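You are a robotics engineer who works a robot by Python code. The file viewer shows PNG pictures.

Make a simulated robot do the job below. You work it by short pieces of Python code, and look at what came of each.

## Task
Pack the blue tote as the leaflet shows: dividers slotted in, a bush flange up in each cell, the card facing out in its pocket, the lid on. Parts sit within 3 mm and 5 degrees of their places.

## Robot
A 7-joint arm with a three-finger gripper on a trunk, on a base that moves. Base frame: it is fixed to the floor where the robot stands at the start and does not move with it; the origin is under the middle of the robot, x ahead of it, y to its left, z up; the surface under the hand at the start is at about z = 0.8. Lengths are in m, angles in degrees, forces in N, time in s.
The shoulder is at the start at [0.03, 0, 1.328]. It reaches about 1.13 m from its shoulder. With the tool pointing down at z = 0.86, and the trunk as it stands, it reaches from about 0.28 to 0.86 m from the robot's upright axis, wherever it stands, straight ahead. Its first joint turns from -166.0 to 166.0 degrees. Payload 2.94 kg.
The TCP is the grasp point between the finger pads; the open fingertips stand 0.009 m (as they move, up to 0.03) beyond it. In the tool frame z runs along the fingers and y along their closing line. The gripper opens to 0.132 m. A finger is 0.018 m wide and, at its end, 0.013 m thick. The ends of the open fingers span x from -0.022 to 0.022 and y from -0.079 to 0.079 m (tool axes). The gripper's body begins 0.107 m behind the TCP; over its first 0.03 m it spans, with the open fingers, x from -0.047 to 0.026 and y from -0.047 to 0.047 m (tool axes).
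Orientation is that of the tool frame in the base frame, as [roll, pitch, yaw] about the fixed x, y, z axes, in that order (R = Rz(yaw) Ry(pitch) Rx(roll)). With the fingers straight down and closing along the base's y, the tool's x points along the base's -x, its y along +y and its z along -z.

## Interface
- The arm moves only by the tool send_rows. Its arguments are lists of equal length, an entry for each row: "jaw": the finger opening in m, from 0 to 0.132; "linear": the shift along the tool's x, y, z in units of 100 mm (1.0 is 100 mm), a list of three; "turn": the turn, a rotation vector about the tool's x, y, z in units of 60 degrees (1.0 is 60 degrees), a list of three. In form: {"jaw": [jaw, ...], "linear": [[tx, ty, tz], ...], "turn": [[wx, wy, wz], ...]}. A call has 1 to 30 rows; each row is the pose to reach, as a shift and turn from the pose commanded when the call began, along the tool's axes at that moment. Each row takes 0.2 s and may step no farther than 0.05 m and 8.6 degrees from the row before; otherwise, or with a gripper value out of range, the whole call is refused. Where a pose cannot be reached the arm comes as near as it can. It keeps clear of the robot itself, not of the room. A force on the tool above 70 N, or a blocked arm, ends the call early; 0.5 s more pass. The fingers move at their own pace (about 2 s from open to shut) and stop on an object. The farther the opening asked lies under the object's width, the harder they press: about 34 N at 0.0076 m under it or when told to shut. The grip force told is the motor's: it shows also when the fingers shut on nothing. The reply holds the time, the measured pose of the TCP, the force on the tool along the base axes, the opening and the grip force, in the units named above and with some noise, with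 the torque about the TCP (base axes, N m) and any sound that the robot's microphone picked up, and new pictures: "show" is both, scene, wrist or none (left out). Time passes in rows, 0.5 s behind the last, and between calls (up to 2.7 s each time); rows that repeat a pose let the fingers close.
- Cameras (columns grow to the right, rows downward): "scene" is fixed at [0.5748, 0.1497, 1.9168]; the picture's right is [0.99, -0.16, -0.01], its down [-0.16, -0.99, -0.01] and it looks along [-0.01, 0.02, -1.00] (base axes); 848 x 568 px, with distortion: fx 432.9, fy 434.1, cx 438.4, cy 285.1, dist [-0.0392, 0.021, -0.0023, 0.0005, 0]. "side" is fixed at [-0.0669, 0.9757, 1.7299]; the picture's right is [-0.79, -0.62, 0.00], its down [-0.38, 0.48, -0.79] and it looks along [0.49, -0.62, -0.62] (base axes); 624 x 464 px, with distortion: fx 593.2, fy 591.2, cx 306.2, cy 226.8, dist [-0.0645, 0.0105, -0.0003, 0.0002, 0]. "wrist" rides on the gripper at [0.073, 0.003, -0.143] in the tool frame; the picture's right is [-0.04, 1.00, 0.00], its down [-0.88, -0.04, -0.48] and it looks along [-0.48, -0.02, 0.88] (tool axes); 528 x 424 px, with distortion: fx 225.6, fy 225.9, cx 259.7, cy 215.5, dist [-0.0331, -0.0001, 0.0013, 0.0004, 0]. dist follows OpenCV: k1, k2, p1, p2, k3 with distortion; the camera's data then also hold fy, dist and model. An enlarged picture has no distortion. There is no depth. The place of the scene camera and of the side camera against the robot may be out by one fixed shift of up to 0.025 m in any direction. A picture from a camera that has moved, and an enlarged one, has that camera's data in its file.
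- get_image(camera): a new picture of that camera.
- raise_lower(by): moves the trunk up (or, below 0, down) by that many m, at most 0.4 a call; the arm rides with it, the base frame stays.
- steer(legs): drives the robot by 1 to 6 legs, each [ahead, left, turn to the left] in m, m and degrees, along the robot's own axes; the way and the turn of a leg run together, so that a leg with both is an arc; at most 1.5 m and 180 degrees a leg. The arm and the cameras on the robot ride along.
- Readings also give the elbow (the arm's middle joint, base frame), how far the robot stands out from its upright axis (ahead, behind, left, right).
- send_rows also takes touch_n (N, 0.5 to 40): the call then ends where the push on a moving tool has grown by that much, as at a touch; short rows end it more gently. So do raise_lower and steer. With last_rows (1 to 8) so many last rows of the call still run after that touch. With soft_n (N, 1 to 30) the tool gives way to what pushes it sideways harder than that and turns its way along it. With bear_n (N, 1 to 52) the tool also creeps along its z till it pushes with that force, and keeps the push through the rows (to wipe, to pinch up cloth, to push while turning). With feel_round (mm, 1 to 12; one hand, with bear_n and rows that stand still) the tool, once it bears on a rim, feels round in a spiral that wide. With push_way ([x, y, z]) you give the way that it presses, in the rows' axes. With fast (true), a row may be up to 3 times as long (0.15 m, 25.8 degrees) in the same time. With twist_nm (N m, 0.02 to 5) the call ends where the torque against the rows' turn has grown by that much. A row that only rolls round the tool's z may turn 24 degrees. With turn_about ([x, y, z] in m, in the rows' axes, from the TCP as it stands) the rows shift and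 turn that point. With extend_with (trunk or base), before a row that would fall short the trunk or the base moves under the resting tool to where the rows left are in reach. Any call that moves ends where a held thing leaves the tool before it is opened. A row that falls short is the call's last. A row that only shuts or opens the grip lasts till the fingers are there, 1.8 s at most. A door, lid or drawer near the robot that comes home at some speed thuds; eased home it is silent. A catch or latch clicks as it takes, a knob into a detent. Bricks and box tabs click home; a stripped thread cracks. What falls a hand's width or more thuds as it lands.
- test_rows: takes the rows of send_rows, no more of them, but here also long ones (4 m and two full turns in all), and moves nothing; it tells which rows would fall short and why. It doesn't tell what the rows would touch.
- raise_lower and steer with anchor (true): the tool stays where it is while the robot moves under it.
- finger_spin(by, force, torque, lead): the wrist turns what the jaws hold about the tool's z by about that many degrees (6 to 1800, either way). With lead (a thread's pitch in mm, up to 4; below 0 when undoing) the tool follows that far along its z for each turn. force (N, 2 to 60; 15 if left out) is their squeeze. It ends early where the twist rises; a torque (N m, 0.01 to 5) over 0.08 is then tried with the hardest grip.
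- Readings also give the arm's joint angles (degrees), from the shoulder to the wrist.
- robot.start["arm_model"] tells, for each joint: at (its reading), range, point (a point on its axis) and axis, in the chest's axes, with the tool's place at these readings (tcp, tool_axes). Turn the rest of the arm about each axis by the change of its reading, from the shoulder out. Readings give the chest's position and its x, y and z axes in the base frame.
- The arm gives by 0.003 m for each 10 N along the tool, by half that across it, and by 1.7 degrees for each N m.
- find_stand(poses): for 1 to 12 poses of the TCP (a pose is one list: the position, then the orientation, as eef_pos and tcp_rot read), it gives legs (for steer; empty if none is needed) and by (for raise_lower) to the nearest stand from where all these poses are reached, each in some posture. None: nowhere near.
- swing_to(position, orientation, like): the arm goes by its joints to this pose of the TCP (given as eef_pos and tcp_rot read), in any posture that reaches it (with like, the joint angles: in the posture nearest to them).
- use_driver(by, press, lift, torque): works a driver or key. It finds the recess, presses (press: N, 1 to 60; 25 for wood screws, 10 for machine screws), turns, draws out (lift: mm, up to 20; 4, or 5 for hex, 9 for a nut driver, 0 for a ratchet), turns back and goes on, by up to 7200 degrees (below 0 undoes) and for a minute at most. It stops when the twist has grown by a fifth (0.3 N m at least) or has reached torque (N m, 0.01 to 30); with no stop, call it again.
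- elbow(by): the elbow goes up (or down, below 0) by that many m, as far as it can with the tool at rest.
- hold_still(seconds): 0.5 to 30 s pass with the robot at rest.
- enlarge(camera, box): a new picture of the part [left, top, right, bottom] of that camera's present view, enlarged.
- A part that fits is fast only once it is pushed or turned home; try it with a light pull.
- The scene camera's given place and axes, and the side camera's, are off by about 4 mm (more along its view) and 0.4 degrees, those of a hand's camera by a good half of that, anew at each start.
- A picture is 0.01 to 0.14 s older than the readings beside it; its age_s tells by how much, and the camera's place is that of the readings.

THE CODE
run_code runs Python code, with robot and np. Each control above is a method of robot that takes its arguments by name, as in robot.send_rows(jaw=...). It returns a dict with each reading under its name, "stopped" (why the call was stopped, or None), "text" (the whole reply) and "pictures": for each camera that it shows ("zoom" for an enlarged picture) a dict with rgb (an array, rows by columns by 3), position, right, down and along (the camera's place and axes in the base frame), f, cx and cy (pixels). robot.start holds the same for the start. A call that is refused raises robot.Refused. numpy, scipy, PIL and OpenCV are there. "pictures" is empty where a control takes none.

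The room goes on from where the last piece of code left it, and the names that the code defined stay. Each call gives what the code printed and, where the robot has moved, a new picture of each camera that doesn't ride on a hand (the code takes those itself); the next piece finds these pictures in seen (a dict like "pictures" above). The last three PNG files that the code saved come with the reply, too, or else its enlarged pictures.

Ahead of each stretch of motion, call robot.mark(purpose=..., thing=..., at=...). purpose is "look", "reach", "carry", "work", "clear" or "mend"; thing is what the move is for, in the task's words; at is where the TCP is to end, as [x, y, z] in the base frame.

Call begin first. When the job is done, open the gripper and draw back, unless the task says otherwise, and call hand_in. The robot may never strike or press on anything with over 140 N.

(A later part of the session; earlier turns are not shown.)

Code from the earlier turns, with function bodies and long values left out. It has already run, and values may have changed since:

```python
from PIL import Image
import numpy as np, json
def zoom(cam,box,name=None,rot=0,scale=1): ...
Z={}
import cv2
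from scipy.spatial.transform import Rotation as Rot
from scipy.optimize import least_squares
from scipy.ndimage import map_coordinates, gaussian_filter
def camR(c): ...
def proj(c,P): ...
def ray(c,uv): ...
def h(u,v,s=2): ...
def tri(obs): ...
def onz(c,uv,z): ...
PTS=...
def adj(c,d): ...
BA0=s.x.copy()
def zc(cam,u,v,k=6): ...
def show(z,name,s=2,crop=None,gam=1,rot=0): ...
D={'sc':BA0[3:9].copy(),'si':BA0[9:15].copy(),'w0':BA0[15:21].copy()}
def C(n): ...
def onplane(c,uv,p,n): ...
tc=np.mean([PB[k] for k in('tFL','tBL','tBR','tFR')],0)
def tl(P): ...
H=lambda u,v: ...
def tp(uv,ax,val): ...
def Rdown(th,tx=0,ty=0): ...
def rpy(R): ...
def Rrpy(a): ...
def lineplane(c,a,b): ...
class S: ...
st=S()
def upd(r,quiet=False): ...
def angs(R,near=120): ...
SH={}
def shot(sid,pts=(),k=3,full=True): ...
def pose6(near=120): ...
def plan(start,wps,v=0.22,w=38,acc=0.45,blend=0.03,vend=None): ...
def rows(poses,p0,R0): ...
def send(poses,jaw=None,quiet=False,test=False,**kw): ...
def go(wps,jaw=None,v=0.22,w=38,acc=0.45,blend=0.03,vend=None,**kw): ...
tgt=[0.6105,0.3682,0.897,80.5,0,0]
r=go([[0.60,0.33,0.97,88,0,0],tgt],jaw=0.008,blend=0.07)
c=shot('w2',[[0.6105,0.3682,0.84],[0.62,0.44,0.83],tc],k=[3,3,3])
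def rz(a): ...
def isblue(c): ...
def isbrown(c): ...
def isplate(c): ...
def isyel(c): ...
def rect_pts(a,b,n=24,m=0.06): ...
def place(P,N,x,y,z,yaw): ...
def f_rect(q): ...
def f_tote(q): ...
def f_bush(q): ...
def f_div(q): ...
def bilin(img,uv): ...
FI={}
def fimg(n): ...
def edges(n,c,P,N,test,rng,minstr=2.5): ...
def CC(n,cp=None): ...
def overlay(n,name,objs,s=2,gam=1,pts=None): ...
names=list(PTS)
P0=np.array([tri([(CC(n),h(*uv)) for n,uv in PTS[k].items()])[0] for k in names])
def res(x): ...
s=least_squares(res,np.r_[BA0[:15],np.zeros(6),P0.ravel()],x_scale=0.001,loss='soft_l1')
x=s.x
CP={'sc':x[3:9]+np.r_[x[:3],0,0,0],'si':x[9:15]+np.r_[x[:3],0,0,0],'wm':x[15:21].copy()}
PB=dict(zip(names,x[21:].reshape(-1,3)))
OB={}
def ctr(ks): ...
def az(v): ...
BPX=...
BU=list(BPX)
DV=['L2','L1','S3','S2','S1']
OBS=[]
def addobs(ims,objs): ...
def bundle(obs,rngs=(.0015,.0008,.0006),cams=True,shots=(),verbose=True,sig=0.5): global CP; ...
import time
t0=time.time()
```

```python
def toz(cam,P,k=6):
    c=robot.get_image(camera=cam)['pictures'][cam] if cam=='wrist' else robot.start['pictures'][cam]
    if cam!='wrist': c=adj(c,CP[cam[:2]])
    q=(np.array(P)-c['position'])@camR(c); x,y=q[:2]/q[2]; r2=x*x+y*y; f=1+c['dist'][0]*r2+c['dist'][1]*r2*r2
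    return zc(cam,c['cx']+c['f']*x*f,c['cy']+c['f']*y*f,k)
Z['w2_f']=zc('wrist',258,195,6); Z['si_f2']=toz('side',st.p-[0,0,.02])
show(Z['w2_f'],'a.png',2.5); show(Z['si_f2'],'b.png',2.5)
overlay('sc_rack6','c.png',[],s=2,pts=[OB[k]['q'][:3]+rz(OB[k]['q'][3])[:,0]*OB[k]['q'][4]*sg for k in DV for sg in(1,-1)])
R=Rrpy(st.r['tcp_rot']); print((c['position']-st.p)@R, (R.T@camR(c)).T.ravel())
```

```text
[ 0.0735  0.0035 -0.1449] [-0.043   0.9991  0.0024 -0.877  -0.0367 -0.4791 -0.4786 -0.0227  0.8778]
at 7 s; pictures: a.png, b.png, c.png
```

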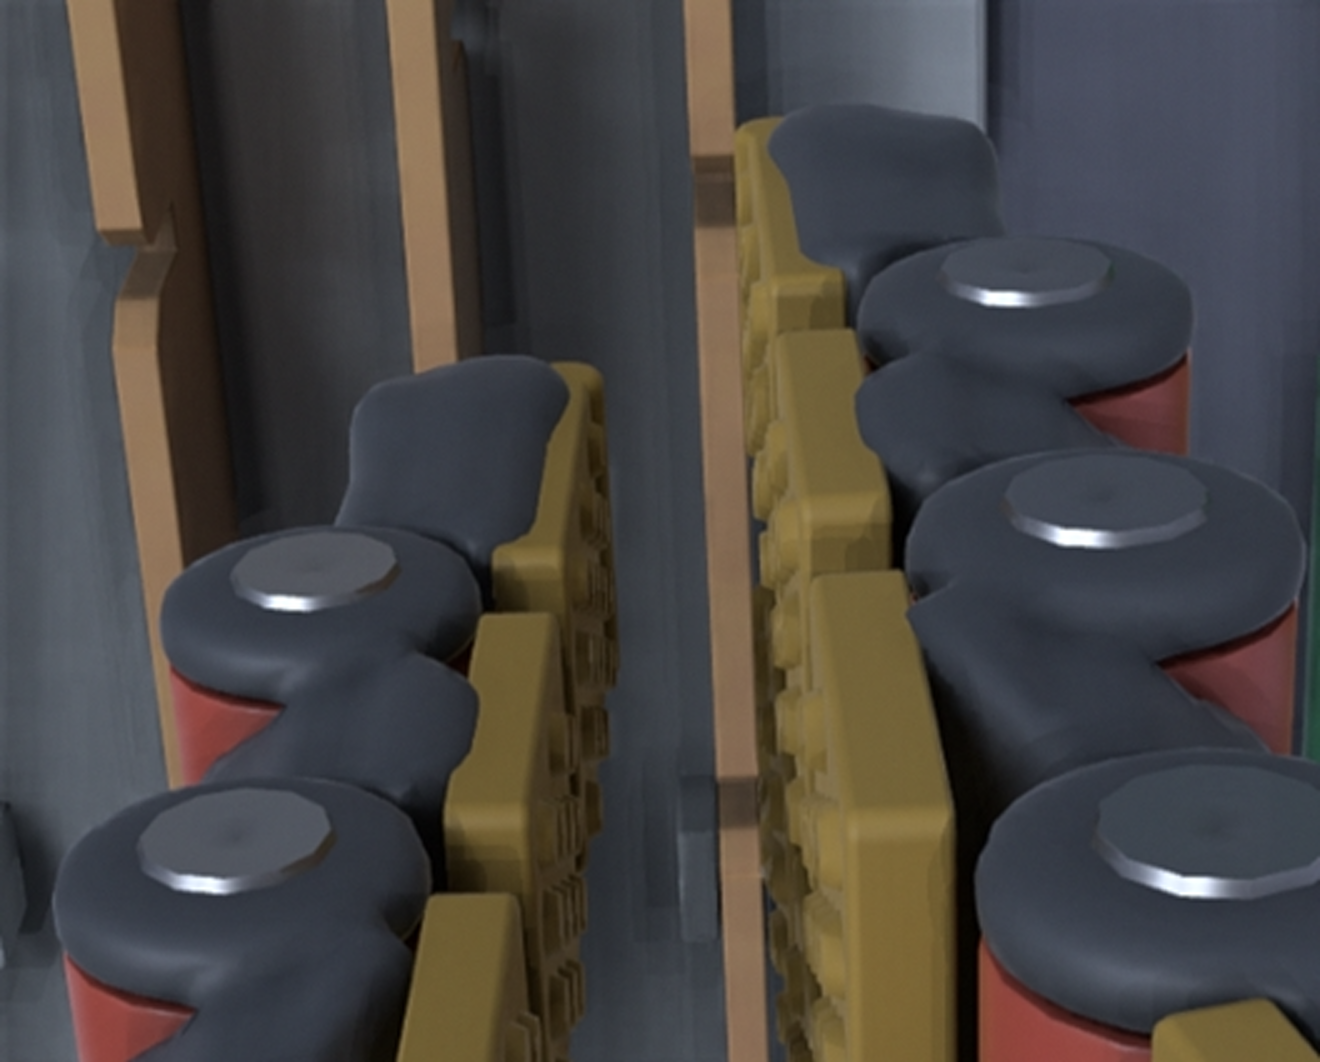

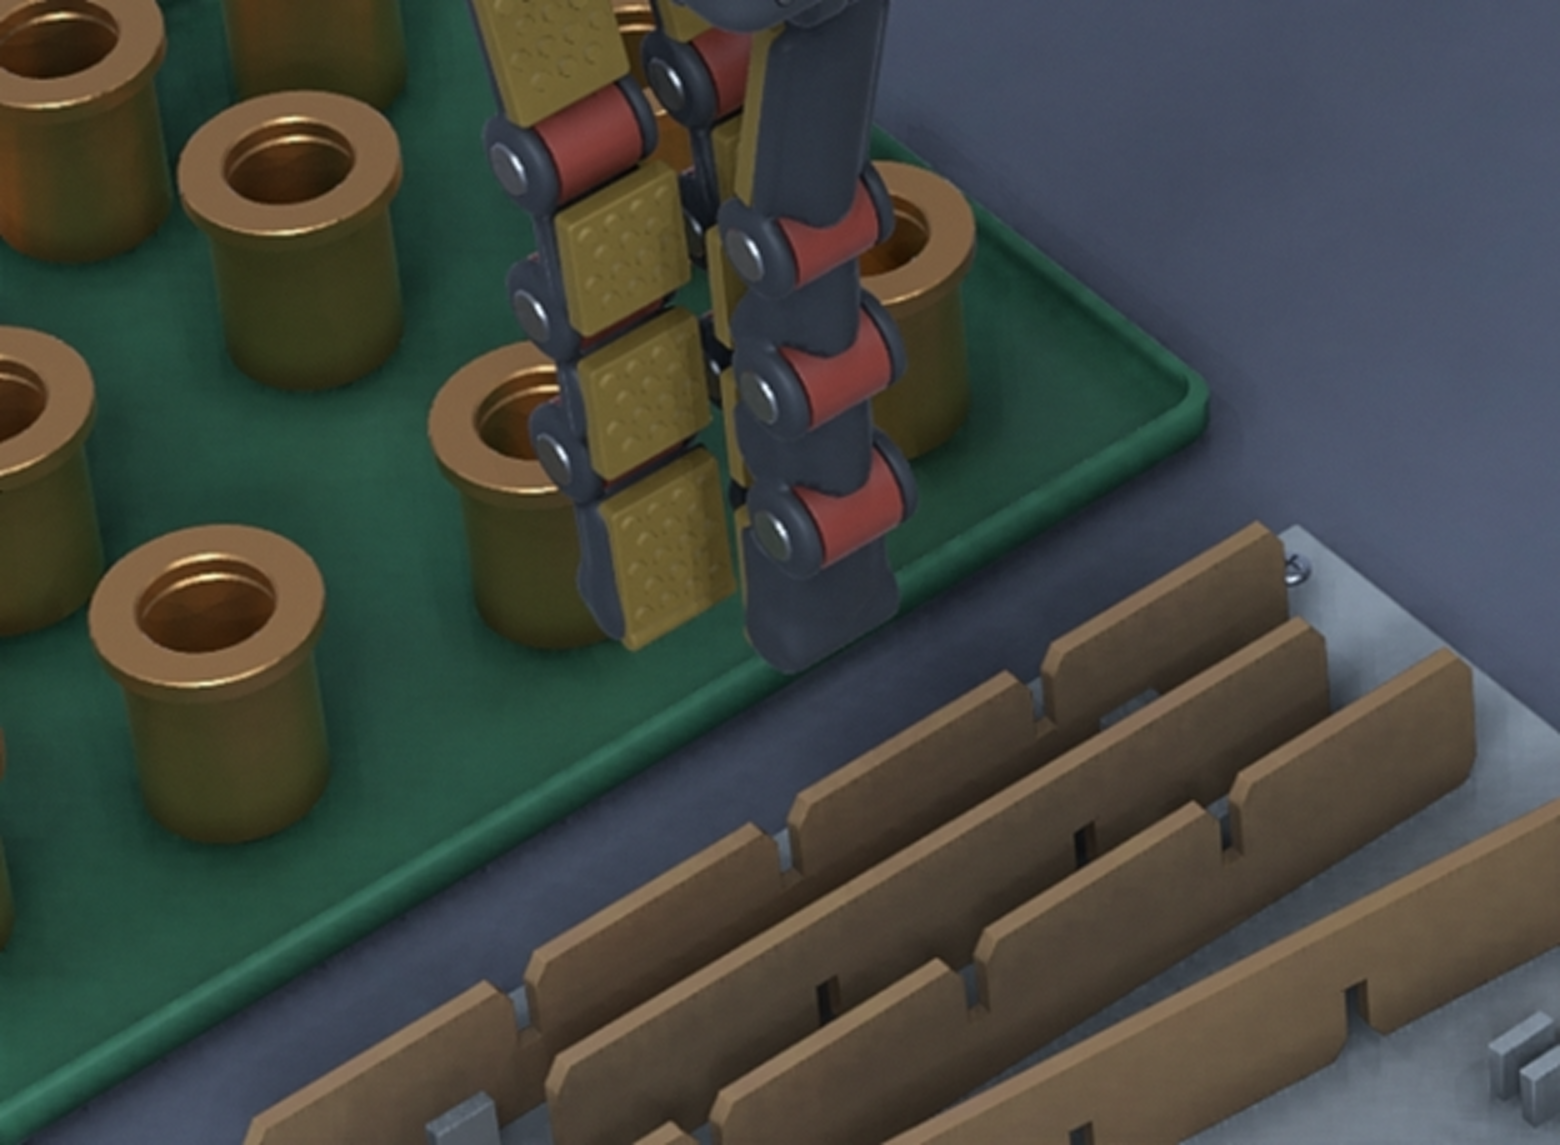

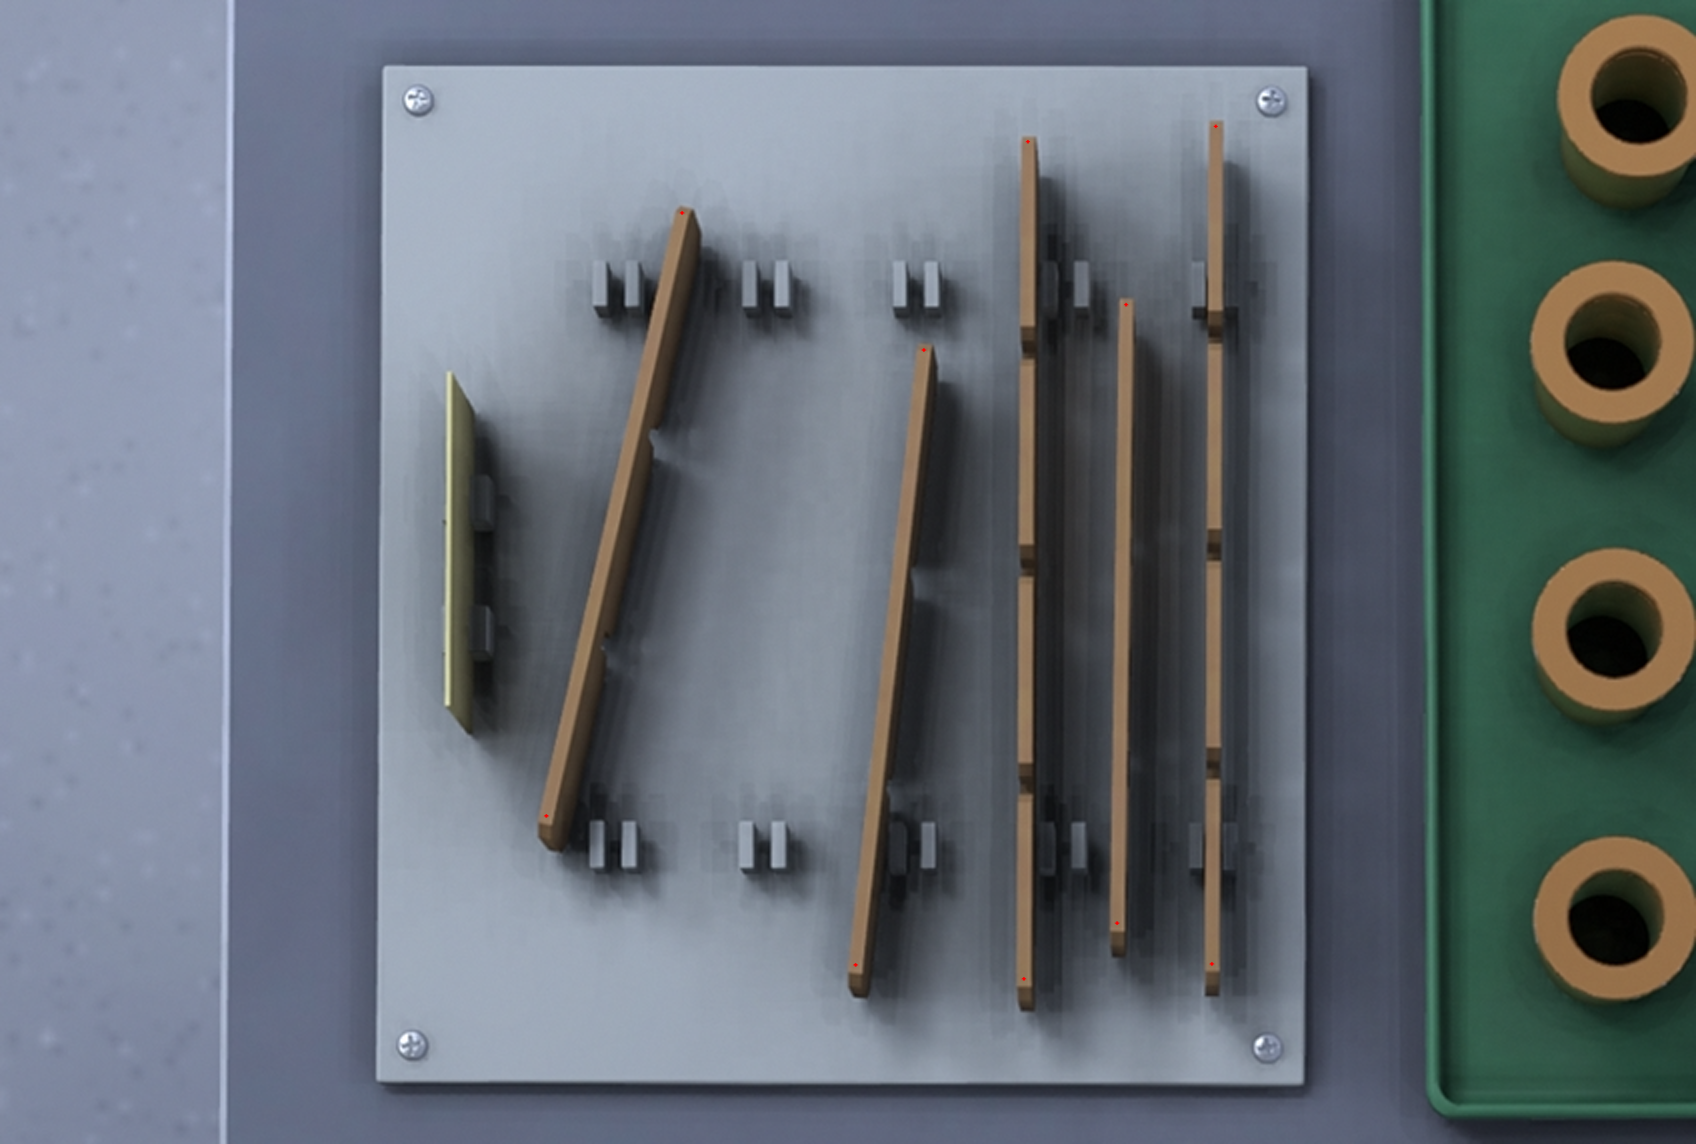

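```python
MS=[(robot.start['pictures']['wrist'],np.array(robot.start['eef_pos']),Rrpy(robot.start['tcp_rot']))]+[(SH[k]['cam'],SH[k]['p'],SH[k]['R']) for k in SH]
Mp=np.mean([(cc['position']-p)@R for cc,p,R in MS],0); MR=Rot.from_matrix([R.T@camR(cc) for cc,p,R in MS]).mean().as_matrix()
print(Mp,MR.T)
def tool(cc):
    R=camR(cc)@MR.T; return cc['position']-R@Mp,R
p,R=tool(Z['w2_f']); print(p,angs(R))
cw=CC('w2_f'); cs=CC('si_f2'); T=lambda P:(P-p)@R*1000
for nm,a,b in [('pair pad tip corner',(740,122),(633,651)),('pair pad base corner',(775,277),(606,502)),('pair pin1',(1025,268),(553,457)),('pair pin2',(1105,492),(529,313)),('thumb pin1',(315,566),(770,535)),('thumb pin2',(236,835),(757,395))]:
    P,e=tri([(cw,H(*a)),(cs,H(*b))]); print(nm,T(P),np.round(e,2))
def ont(c,uv,ax,val):
    q=np.zeros(3);q[ax]=val/1000; return T(onplane(c,uv,p+R@q,R[:,ax]))
for nm,uv,x in [('thumb tip inner',(600,368),9),('thumb tip outer',(352,410),9),('pair outer',(997,150),22),('pair tip',(860,103),22),('thumb tip',(510,355),9),('thumb knuckle',(161,610),10),('pair knuckle',(1194,310),23)]: print(nm,ont(cw,H(*uv),0,x))
print('pair pad far corner',ont(cs,H(736,594),1,3.8))
for k in DV: print(k,T(OB[k]['q'][:3]))
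```

```text
[ 0.0724  0.0033 -0.1444] [[-0.0432  0.9991  0.0001]
 [-0.8781 -0.0379 -0.4771]
 [-0.4766 -0.0207  0.8789]]
[0.6093 0.3685 0.9003] [80.7089 -0.0625 -0.1284]
pair pad tip corner [21.5319  6.3591 26.8117] [0.03 0.03]
pair pad base corner [22.3036  7.4777 -0.8887] [0.31 0.31]
pair pin1 [22.8494 18.5048 -2.3102] [0.12 0.12]
pair pin2 [ 23.0995  19.1388 -28.5382] [0.16 0.16]
thumb pin1 [ 10.1903 -14.1815  -2.0079] [0. 0.]
thumb pin2 [ 10.0912 -14.813  -28.0024] [0.1 0.1]
thumb tip inner [ 9.     -1.6757 25.1833]
thumb tip outer [  9.     -14.5541  20.7486]
pair outer [22.     18.9712 18.2048]
pair tip [22.     12.6192 27.4445]
thumb tip [ 9.     -6.6025 27.8273]
thumb knuckle [ 10.     -20.8367  -5.7078]
pair knuckle [23.     25.0901 -8.7577]
pair pad far corner [ 5.4805  3.8    24.6551]
L2 [ 3.2002  4.4593 70.3962]
L1 [  0.3035 -34.9646  70.3613]
S3 [-11.1532 -14.9248  70.4016]
S2 [-19.9917 -63.6067  70.4677]
S1 [  10.4639 -121.3764   70.3318]
at 7 s; pictures: none, as the robot has not moved
```

```python
# camera -> true tool frame (fixed), from the fingers as seen
cw=CC('w2_f'); p,R=tool(Z['w2_f']); p=p+R@np.array([0,0.00225,0])
KR=camR(cw).T@R; Kp=(p-cw['position'])@camR(cw)
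def truetool(n):
    cc=CC(n); return cc['position']+camR(cc)@Kp, camR(cc)@KR
def locate(sid,obs,rngs=(.003,.0012,.0006),verbose=True):
    """fit this shot's camera pose to known parts; returns tool pose in the world"""
    CP.setdefault(sid,np.zeros(6))
    for rng in rngs:
        M=[]
        for n,o in obs:
            P,N=OB[o]['f'](OB[o]['q']); i,e,nn=edges(n,CC(n),P,N,OB[o]['test'],rng)
            if len(i)>=5: M.append((n,P[i],e,nn))
        ns={m[0] for m in M}
        def fun(x):
            cp=dict(CP); cp[sid]=x; cs={n:CC(n,cp) for n in ns}
            return np.r_[np.concatenate([np.sum((proj(cs[n],P)-e)*nn,1) for n,P,e,nn in M])/0.4,x[:3]/.002,x[3:]/.004]
        s=least_squares(fun,CP[sid],loss='cauchy',x_scale=1e-3); CP[sid]=s.x
    p,R=truetool(obs[0][0]); q=np.r_[p,angs(R,st.c[3])]
    if verbose: print(sid,'n',len(s.fun),'med px',round(float(np.median(np.abs(s.fun)))*.4,2),'corr',s.x,'\n   true',q,'cmd',st.c)
    return q
TIP=0.0275
q=locate('w2',[(n,o) for n,o in OBS if n.startswith('w2')],rngs=(.0006,))
st.c=q.copy()
L=OB['L2']['q']; tgt=np.r_[L[:2],L[2]+TIP+0.004,L[3],0,0]; print(tgt)
robot.mark(purpose='reach',thing='long divider',at=[float(x) for x in tgt[:3]])
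go([tgt],v=0.1)
def rackshot(sid):
    shot(sid,full=False)
    for i,(u,v,k) in enumerate([(260,150,2.5),(110,130,2.5),(420,130,2.5),(258,180,6)]): Z[f'{sid}_{i}']=zc('wrist',u,v,k)
rackshot('w3')
q=locate('w3',[(f'w3_{i}',o) for i in range(3) for o in DV+BU+['plate']])
show(Z['w3_3'],'a.png',2); overlay('w3_0','b.png',DV+BU+['plate'])
```

```text
w2 n 1049 med px 0.11 corr [ 0.     -0.     -0.      0.      0.0001 -0.    ] 
   true [ 0.6115  0.3681  0.9003 80.7082 -0.058  -0.1278] cmd [ 0.6105  0.3682  0.897  80.5     0.      0.    ]
[ 0.6142  0.3707  0.8614 80.1972  0.      0.    ]
t 8.0 p [0.6113, 0.3702, 0.8614] ang [79.6  0.2  0.1] F [-0.3, 0.9, 0.7] T [0.03, -0.03, -0.01] w 0.0076 gf 0.0 stop None ["joints allow a turn about the tool's z of: [50.0, -280.0]"]
w3 n 485 med px 0.11 corr [-0.0008 -0.0004  0.0011 -0.001   0.001   0.0002] 
   true [ 0.6148  0.3708  0.8606 79.6729  0.2692  0.1198] cmd [ 0.6142  0.3707  0.8614 80.1972  0.      0.    ]
at 8 s; pictures: scene, side, a.png, b.png
```

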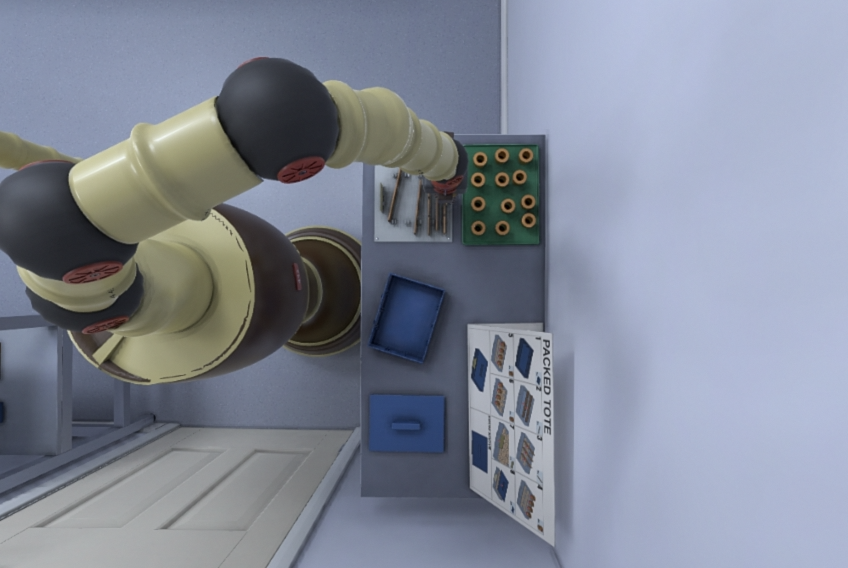

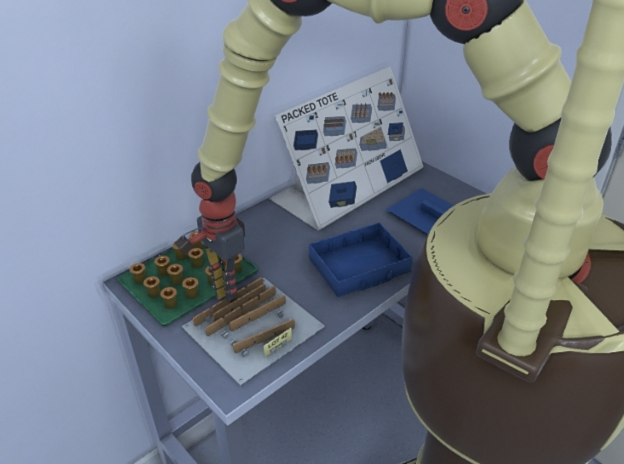

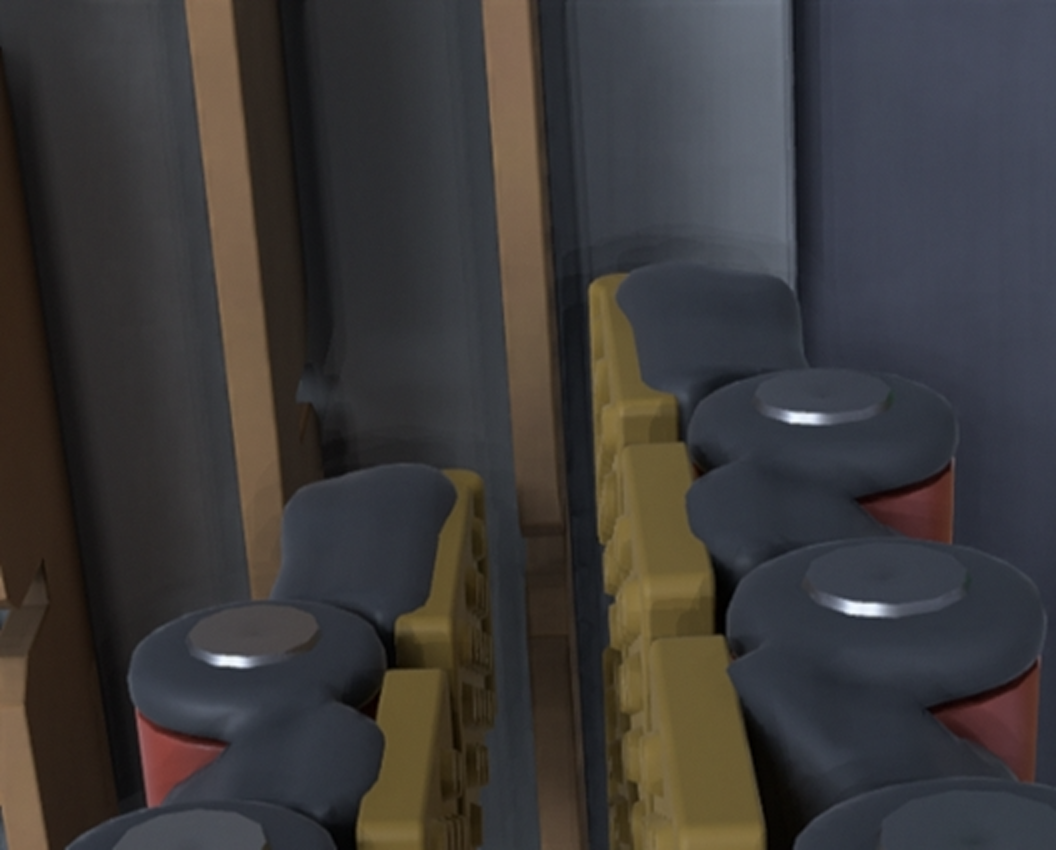

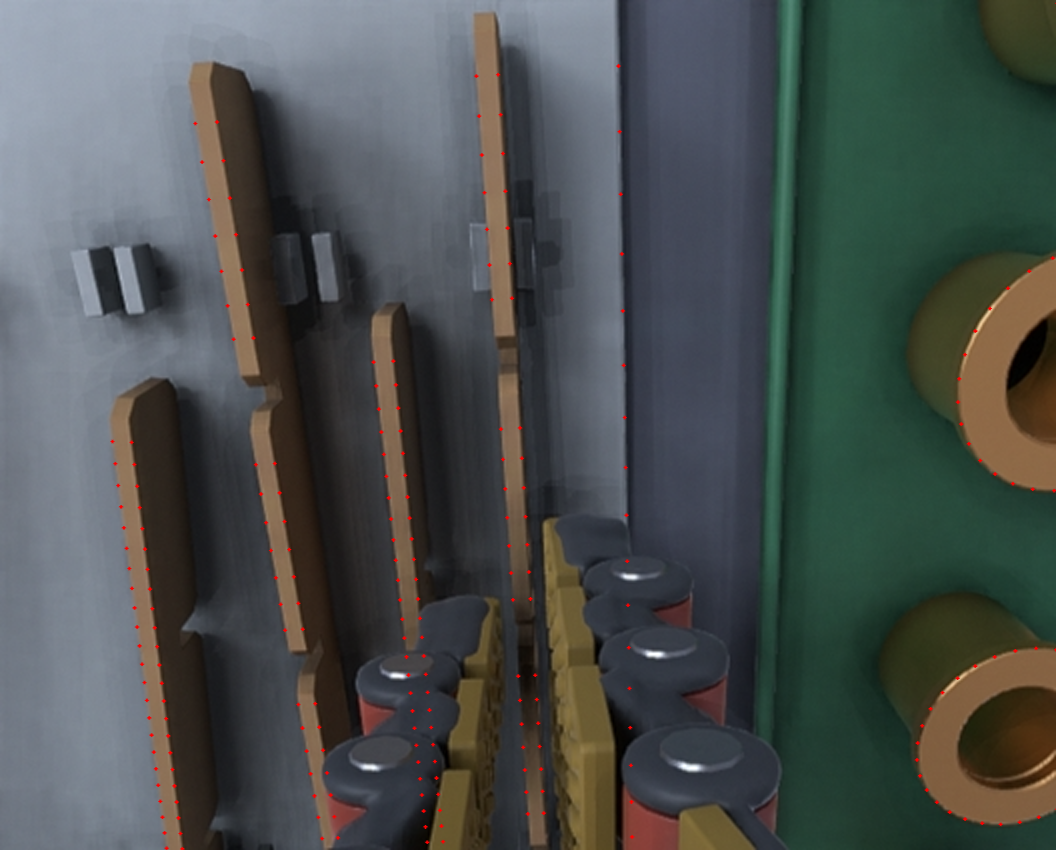

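```python
print(Z['w2_0']['position'],Z['w2_f']['position'])
st.c=q.copy()
L=OB['L2']['q']; ny=Rdown(L[3])[:,1]
tgt=np.r_[L[:2]+ny[:2]*0.0004,L[2]+TIP-0.013,L[3],0,0]
robot.mark(purpose='reach',thing='long divider',at=[float(x) for x in tgt[:3]])
P=plan(st.c,[tgt],v=0.04,acc=0.15)
send(np.vstack([P,tgt]))
rackshot('w4'); q=locate('w4',[(f'w4_{i}',o) for i in range(3) for o in DV+BU+['plate']])
print((L[:3]-q[:3])@Rdown(*q[3:])*1000)
show(Z['w4_3'],'a.png',2)
```

```text
[0.6241 0.4397 1.0446] [0.6241 0.4397 1.0446]
t 9.2 p [0.6128, 0.3698, 0.8461] ang [80.1 -0.2  0.2] F [0.2, 0.8, 0.3] T [-0.02, 0.0, -0.02] w 0.0076 gf 0.0 stop None ["joints allow a turn about the tool's z of: [50.0, -280.0]"]
w4 n 405 med px 0.13 corr [-0.0006 -0.0003 -0.0005 -0.0007  0.0002  0.0011] 
   true [ 0.6151  0.3713  0.8458 80.1888 -0.2214  0.0742] cmd [ 0.6146  0.3707  0.8444 80.1972  0.      0.    ]
[-0.7705 -0.8497 15.8467]
at 9 s; pictures: scene, side, a.png
```

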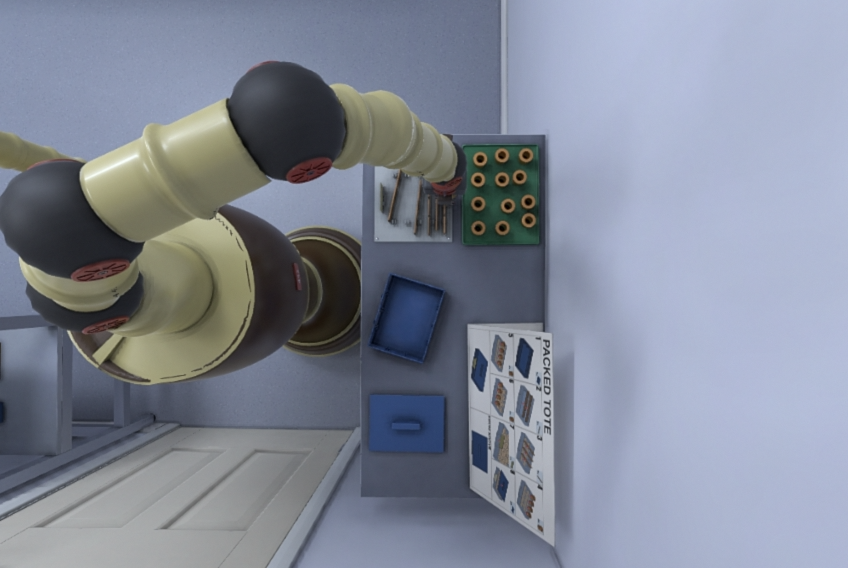

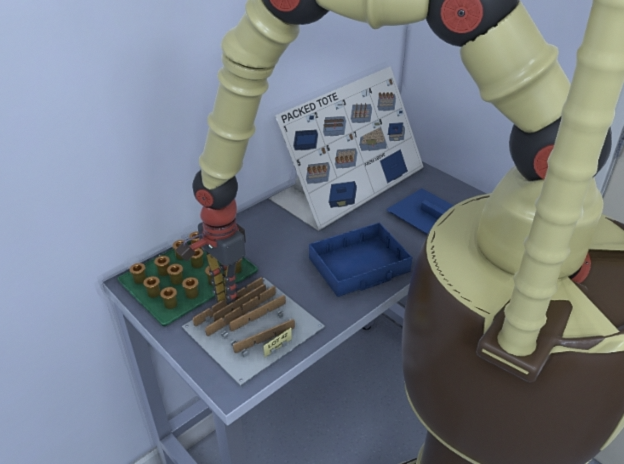

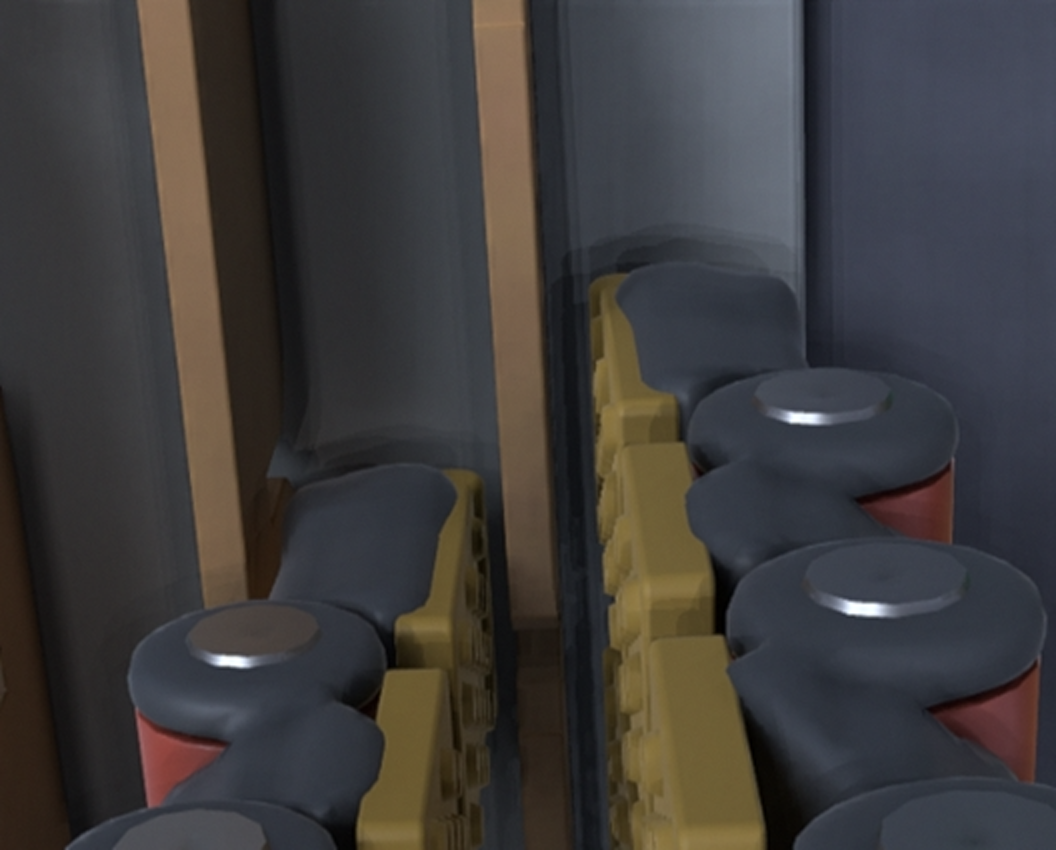

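```python
TR=[]
def sync(q,g=0.6):
    TR.append(np.r_[st.r['time'],q-st.c]); st.c=st.c+g*(q-st.c)
sync(q,0.6)
def hold(jaw,n=1,**kw): return send(np.array([st.c]*n),jaw,**kw)
hold(0.0)
if st.r['grip_force']<15: hold(0.0)
rackshot('w5'); q5=locate('w5',[(f'w5_{i}',o) for i in range(3) for o in ['L1','S1','S2','S3']+BU+['plate']])
show(Z['w5_3'],'a.png',2); overlay('w5_0','b.png',DV)
```

```text
t 10.2 p [0.6126, 0.3697, 0.846] ang [80.3 -0.2 -0.1] F [-0.5, 0.1, 0.3] T [0.01, -0.06, 0.0] w 0.0027 gf 30.5 stop None ['mean force: [0.02, -0.08, 0.09]', "joints allow a turn about the tool's z of: [50.0, -280.0]"]
w5 n 391 med px 0.13 corr [-0.0011  0.0002  0.0008 -0.0012  0.0001  0.0007] 
   true [ 0.6149  0.3712  0.8456 80.4993 -0.1228 -0.0322] cmd [ 0.6149  0.3711  0.8452 80.1921 -0.1328  0.0445]
at 10 s; pictures: scene, side, a.png, b.png
```

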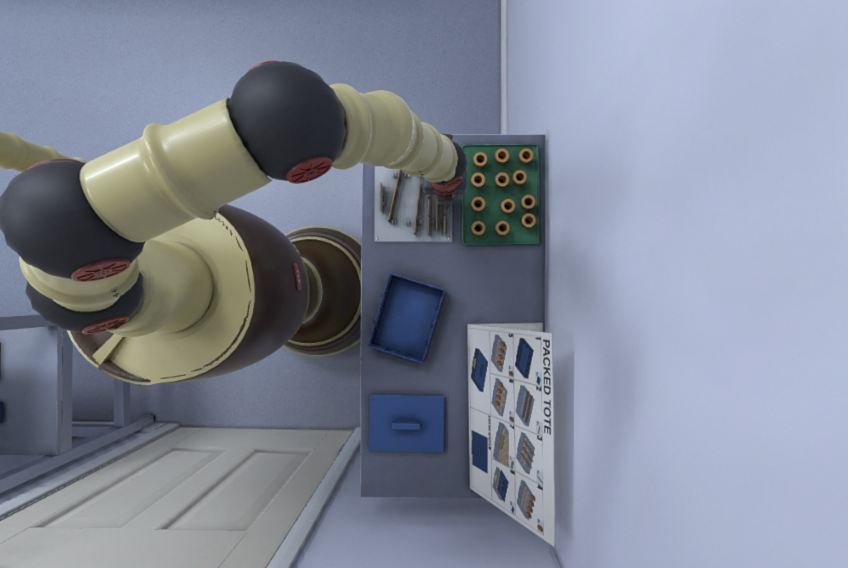

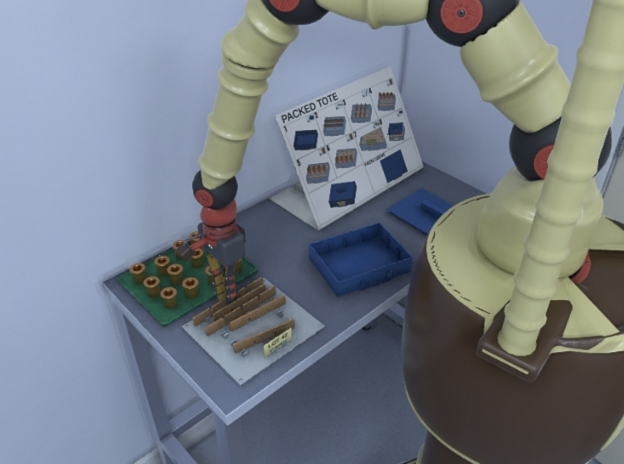

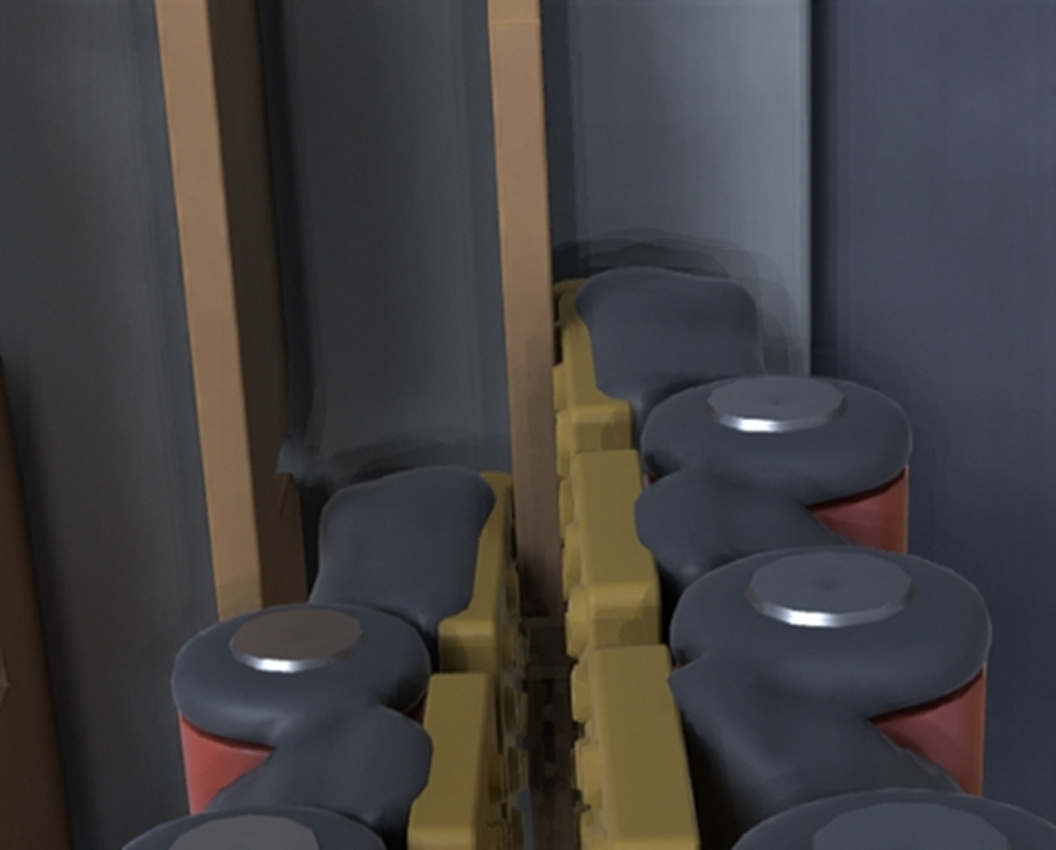

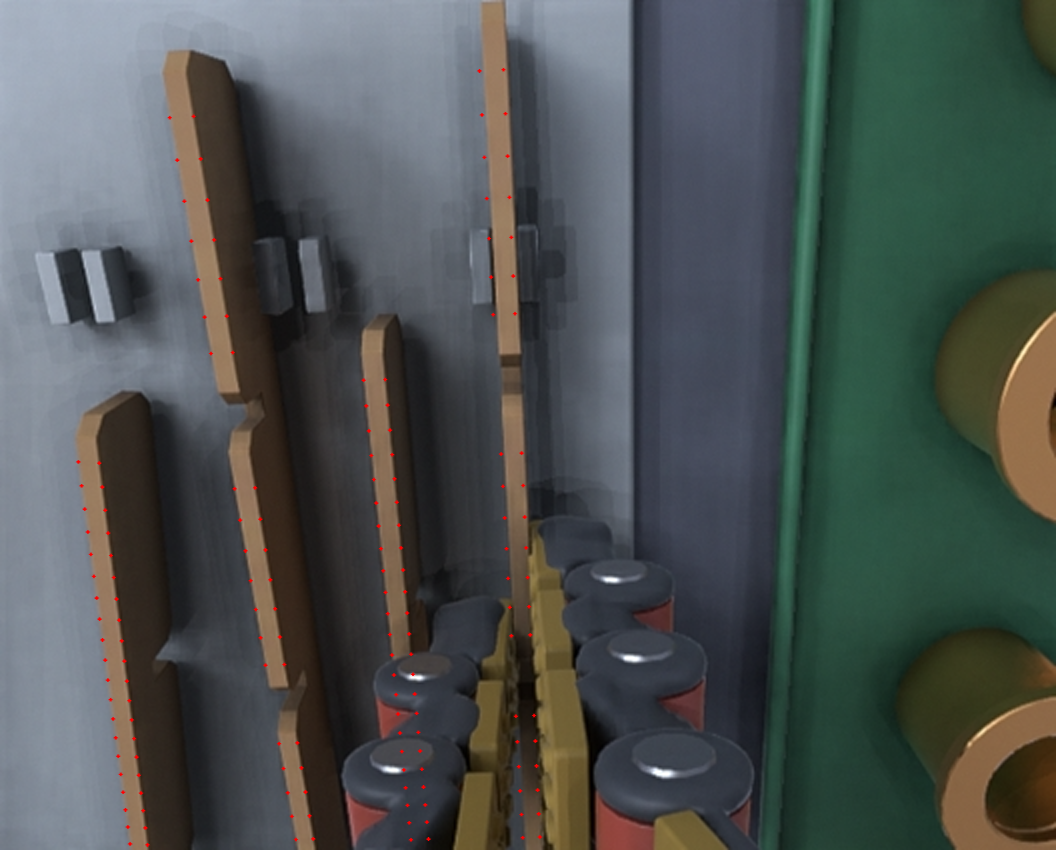

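```python
def totep(x,y,z=0):
    t=OB['tote']['q']; return t[:3]+rz(t[3])@np.array([x,y,z])
def tyaw(): return OB['tote']['q'][3]
def toteshot(sid):
    shot(sid,full=False)
    for i,(u,v,k) in enumerate([(260,95,2.3),(150,130,2.),(370,130,2.),(260,230,2.),(250,70,6),(258,170,6)]): Z[f'{sid}_{i}']=zc('wrist',u,v,k)
    return [(f'{sid}_{i}','tote') for i in range(4)]
hov=np.r_[totep(.023,0,0.008+0.0422),tyaw()+90,0,0]
up=st.c.copy(); up[2]=0.91
mid=hov.copy(); mid[2]=0.915
robot.mark(purpose='carry',thing='long divider',at=[float(x) for x in hov[:3]])
go([up,mid,hov],blend=[(0.028,0.06),(0.06,0.02)],acc=0.3,vend=0.2)
ob=toteshot('w6'); q=locate('w6',ob,rngs=(.004,.0012,.0006))
overlay('w6_0','a.png',['tote']); show(Z['w6_4'],'b.png',2,gam=.7); Z['si_x']=toz('side',totep(0,0,0.01),5); show(Z['si_x'],'c.png',2,gam=.7)
```

```text
t 14.2 p [0.4882, 0.0793, 0.8929] ang [63.6 -0.1 -0.1] F [-0.5, 0.1, -0.3] T [0.0, 0.0, 0.02] w 0.0027 gf 30.9 stop None ["joints allow a turn about the tool's z of: [70.0, -270.0]"]
w6 n 273 med px 0.2 corr [-0.0014  0.0014  0.0041 -0.0006 -0.0025  0.0017] 
   true [ 0.4904  0.08    0.8967 63.6492 -0.1678  0.0371] cmd [ 0.4912  0.079   0.8936 63.4     0.      0.    ]
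at 14 s; pictures: scene, side, a.png, b.png, c.png
```

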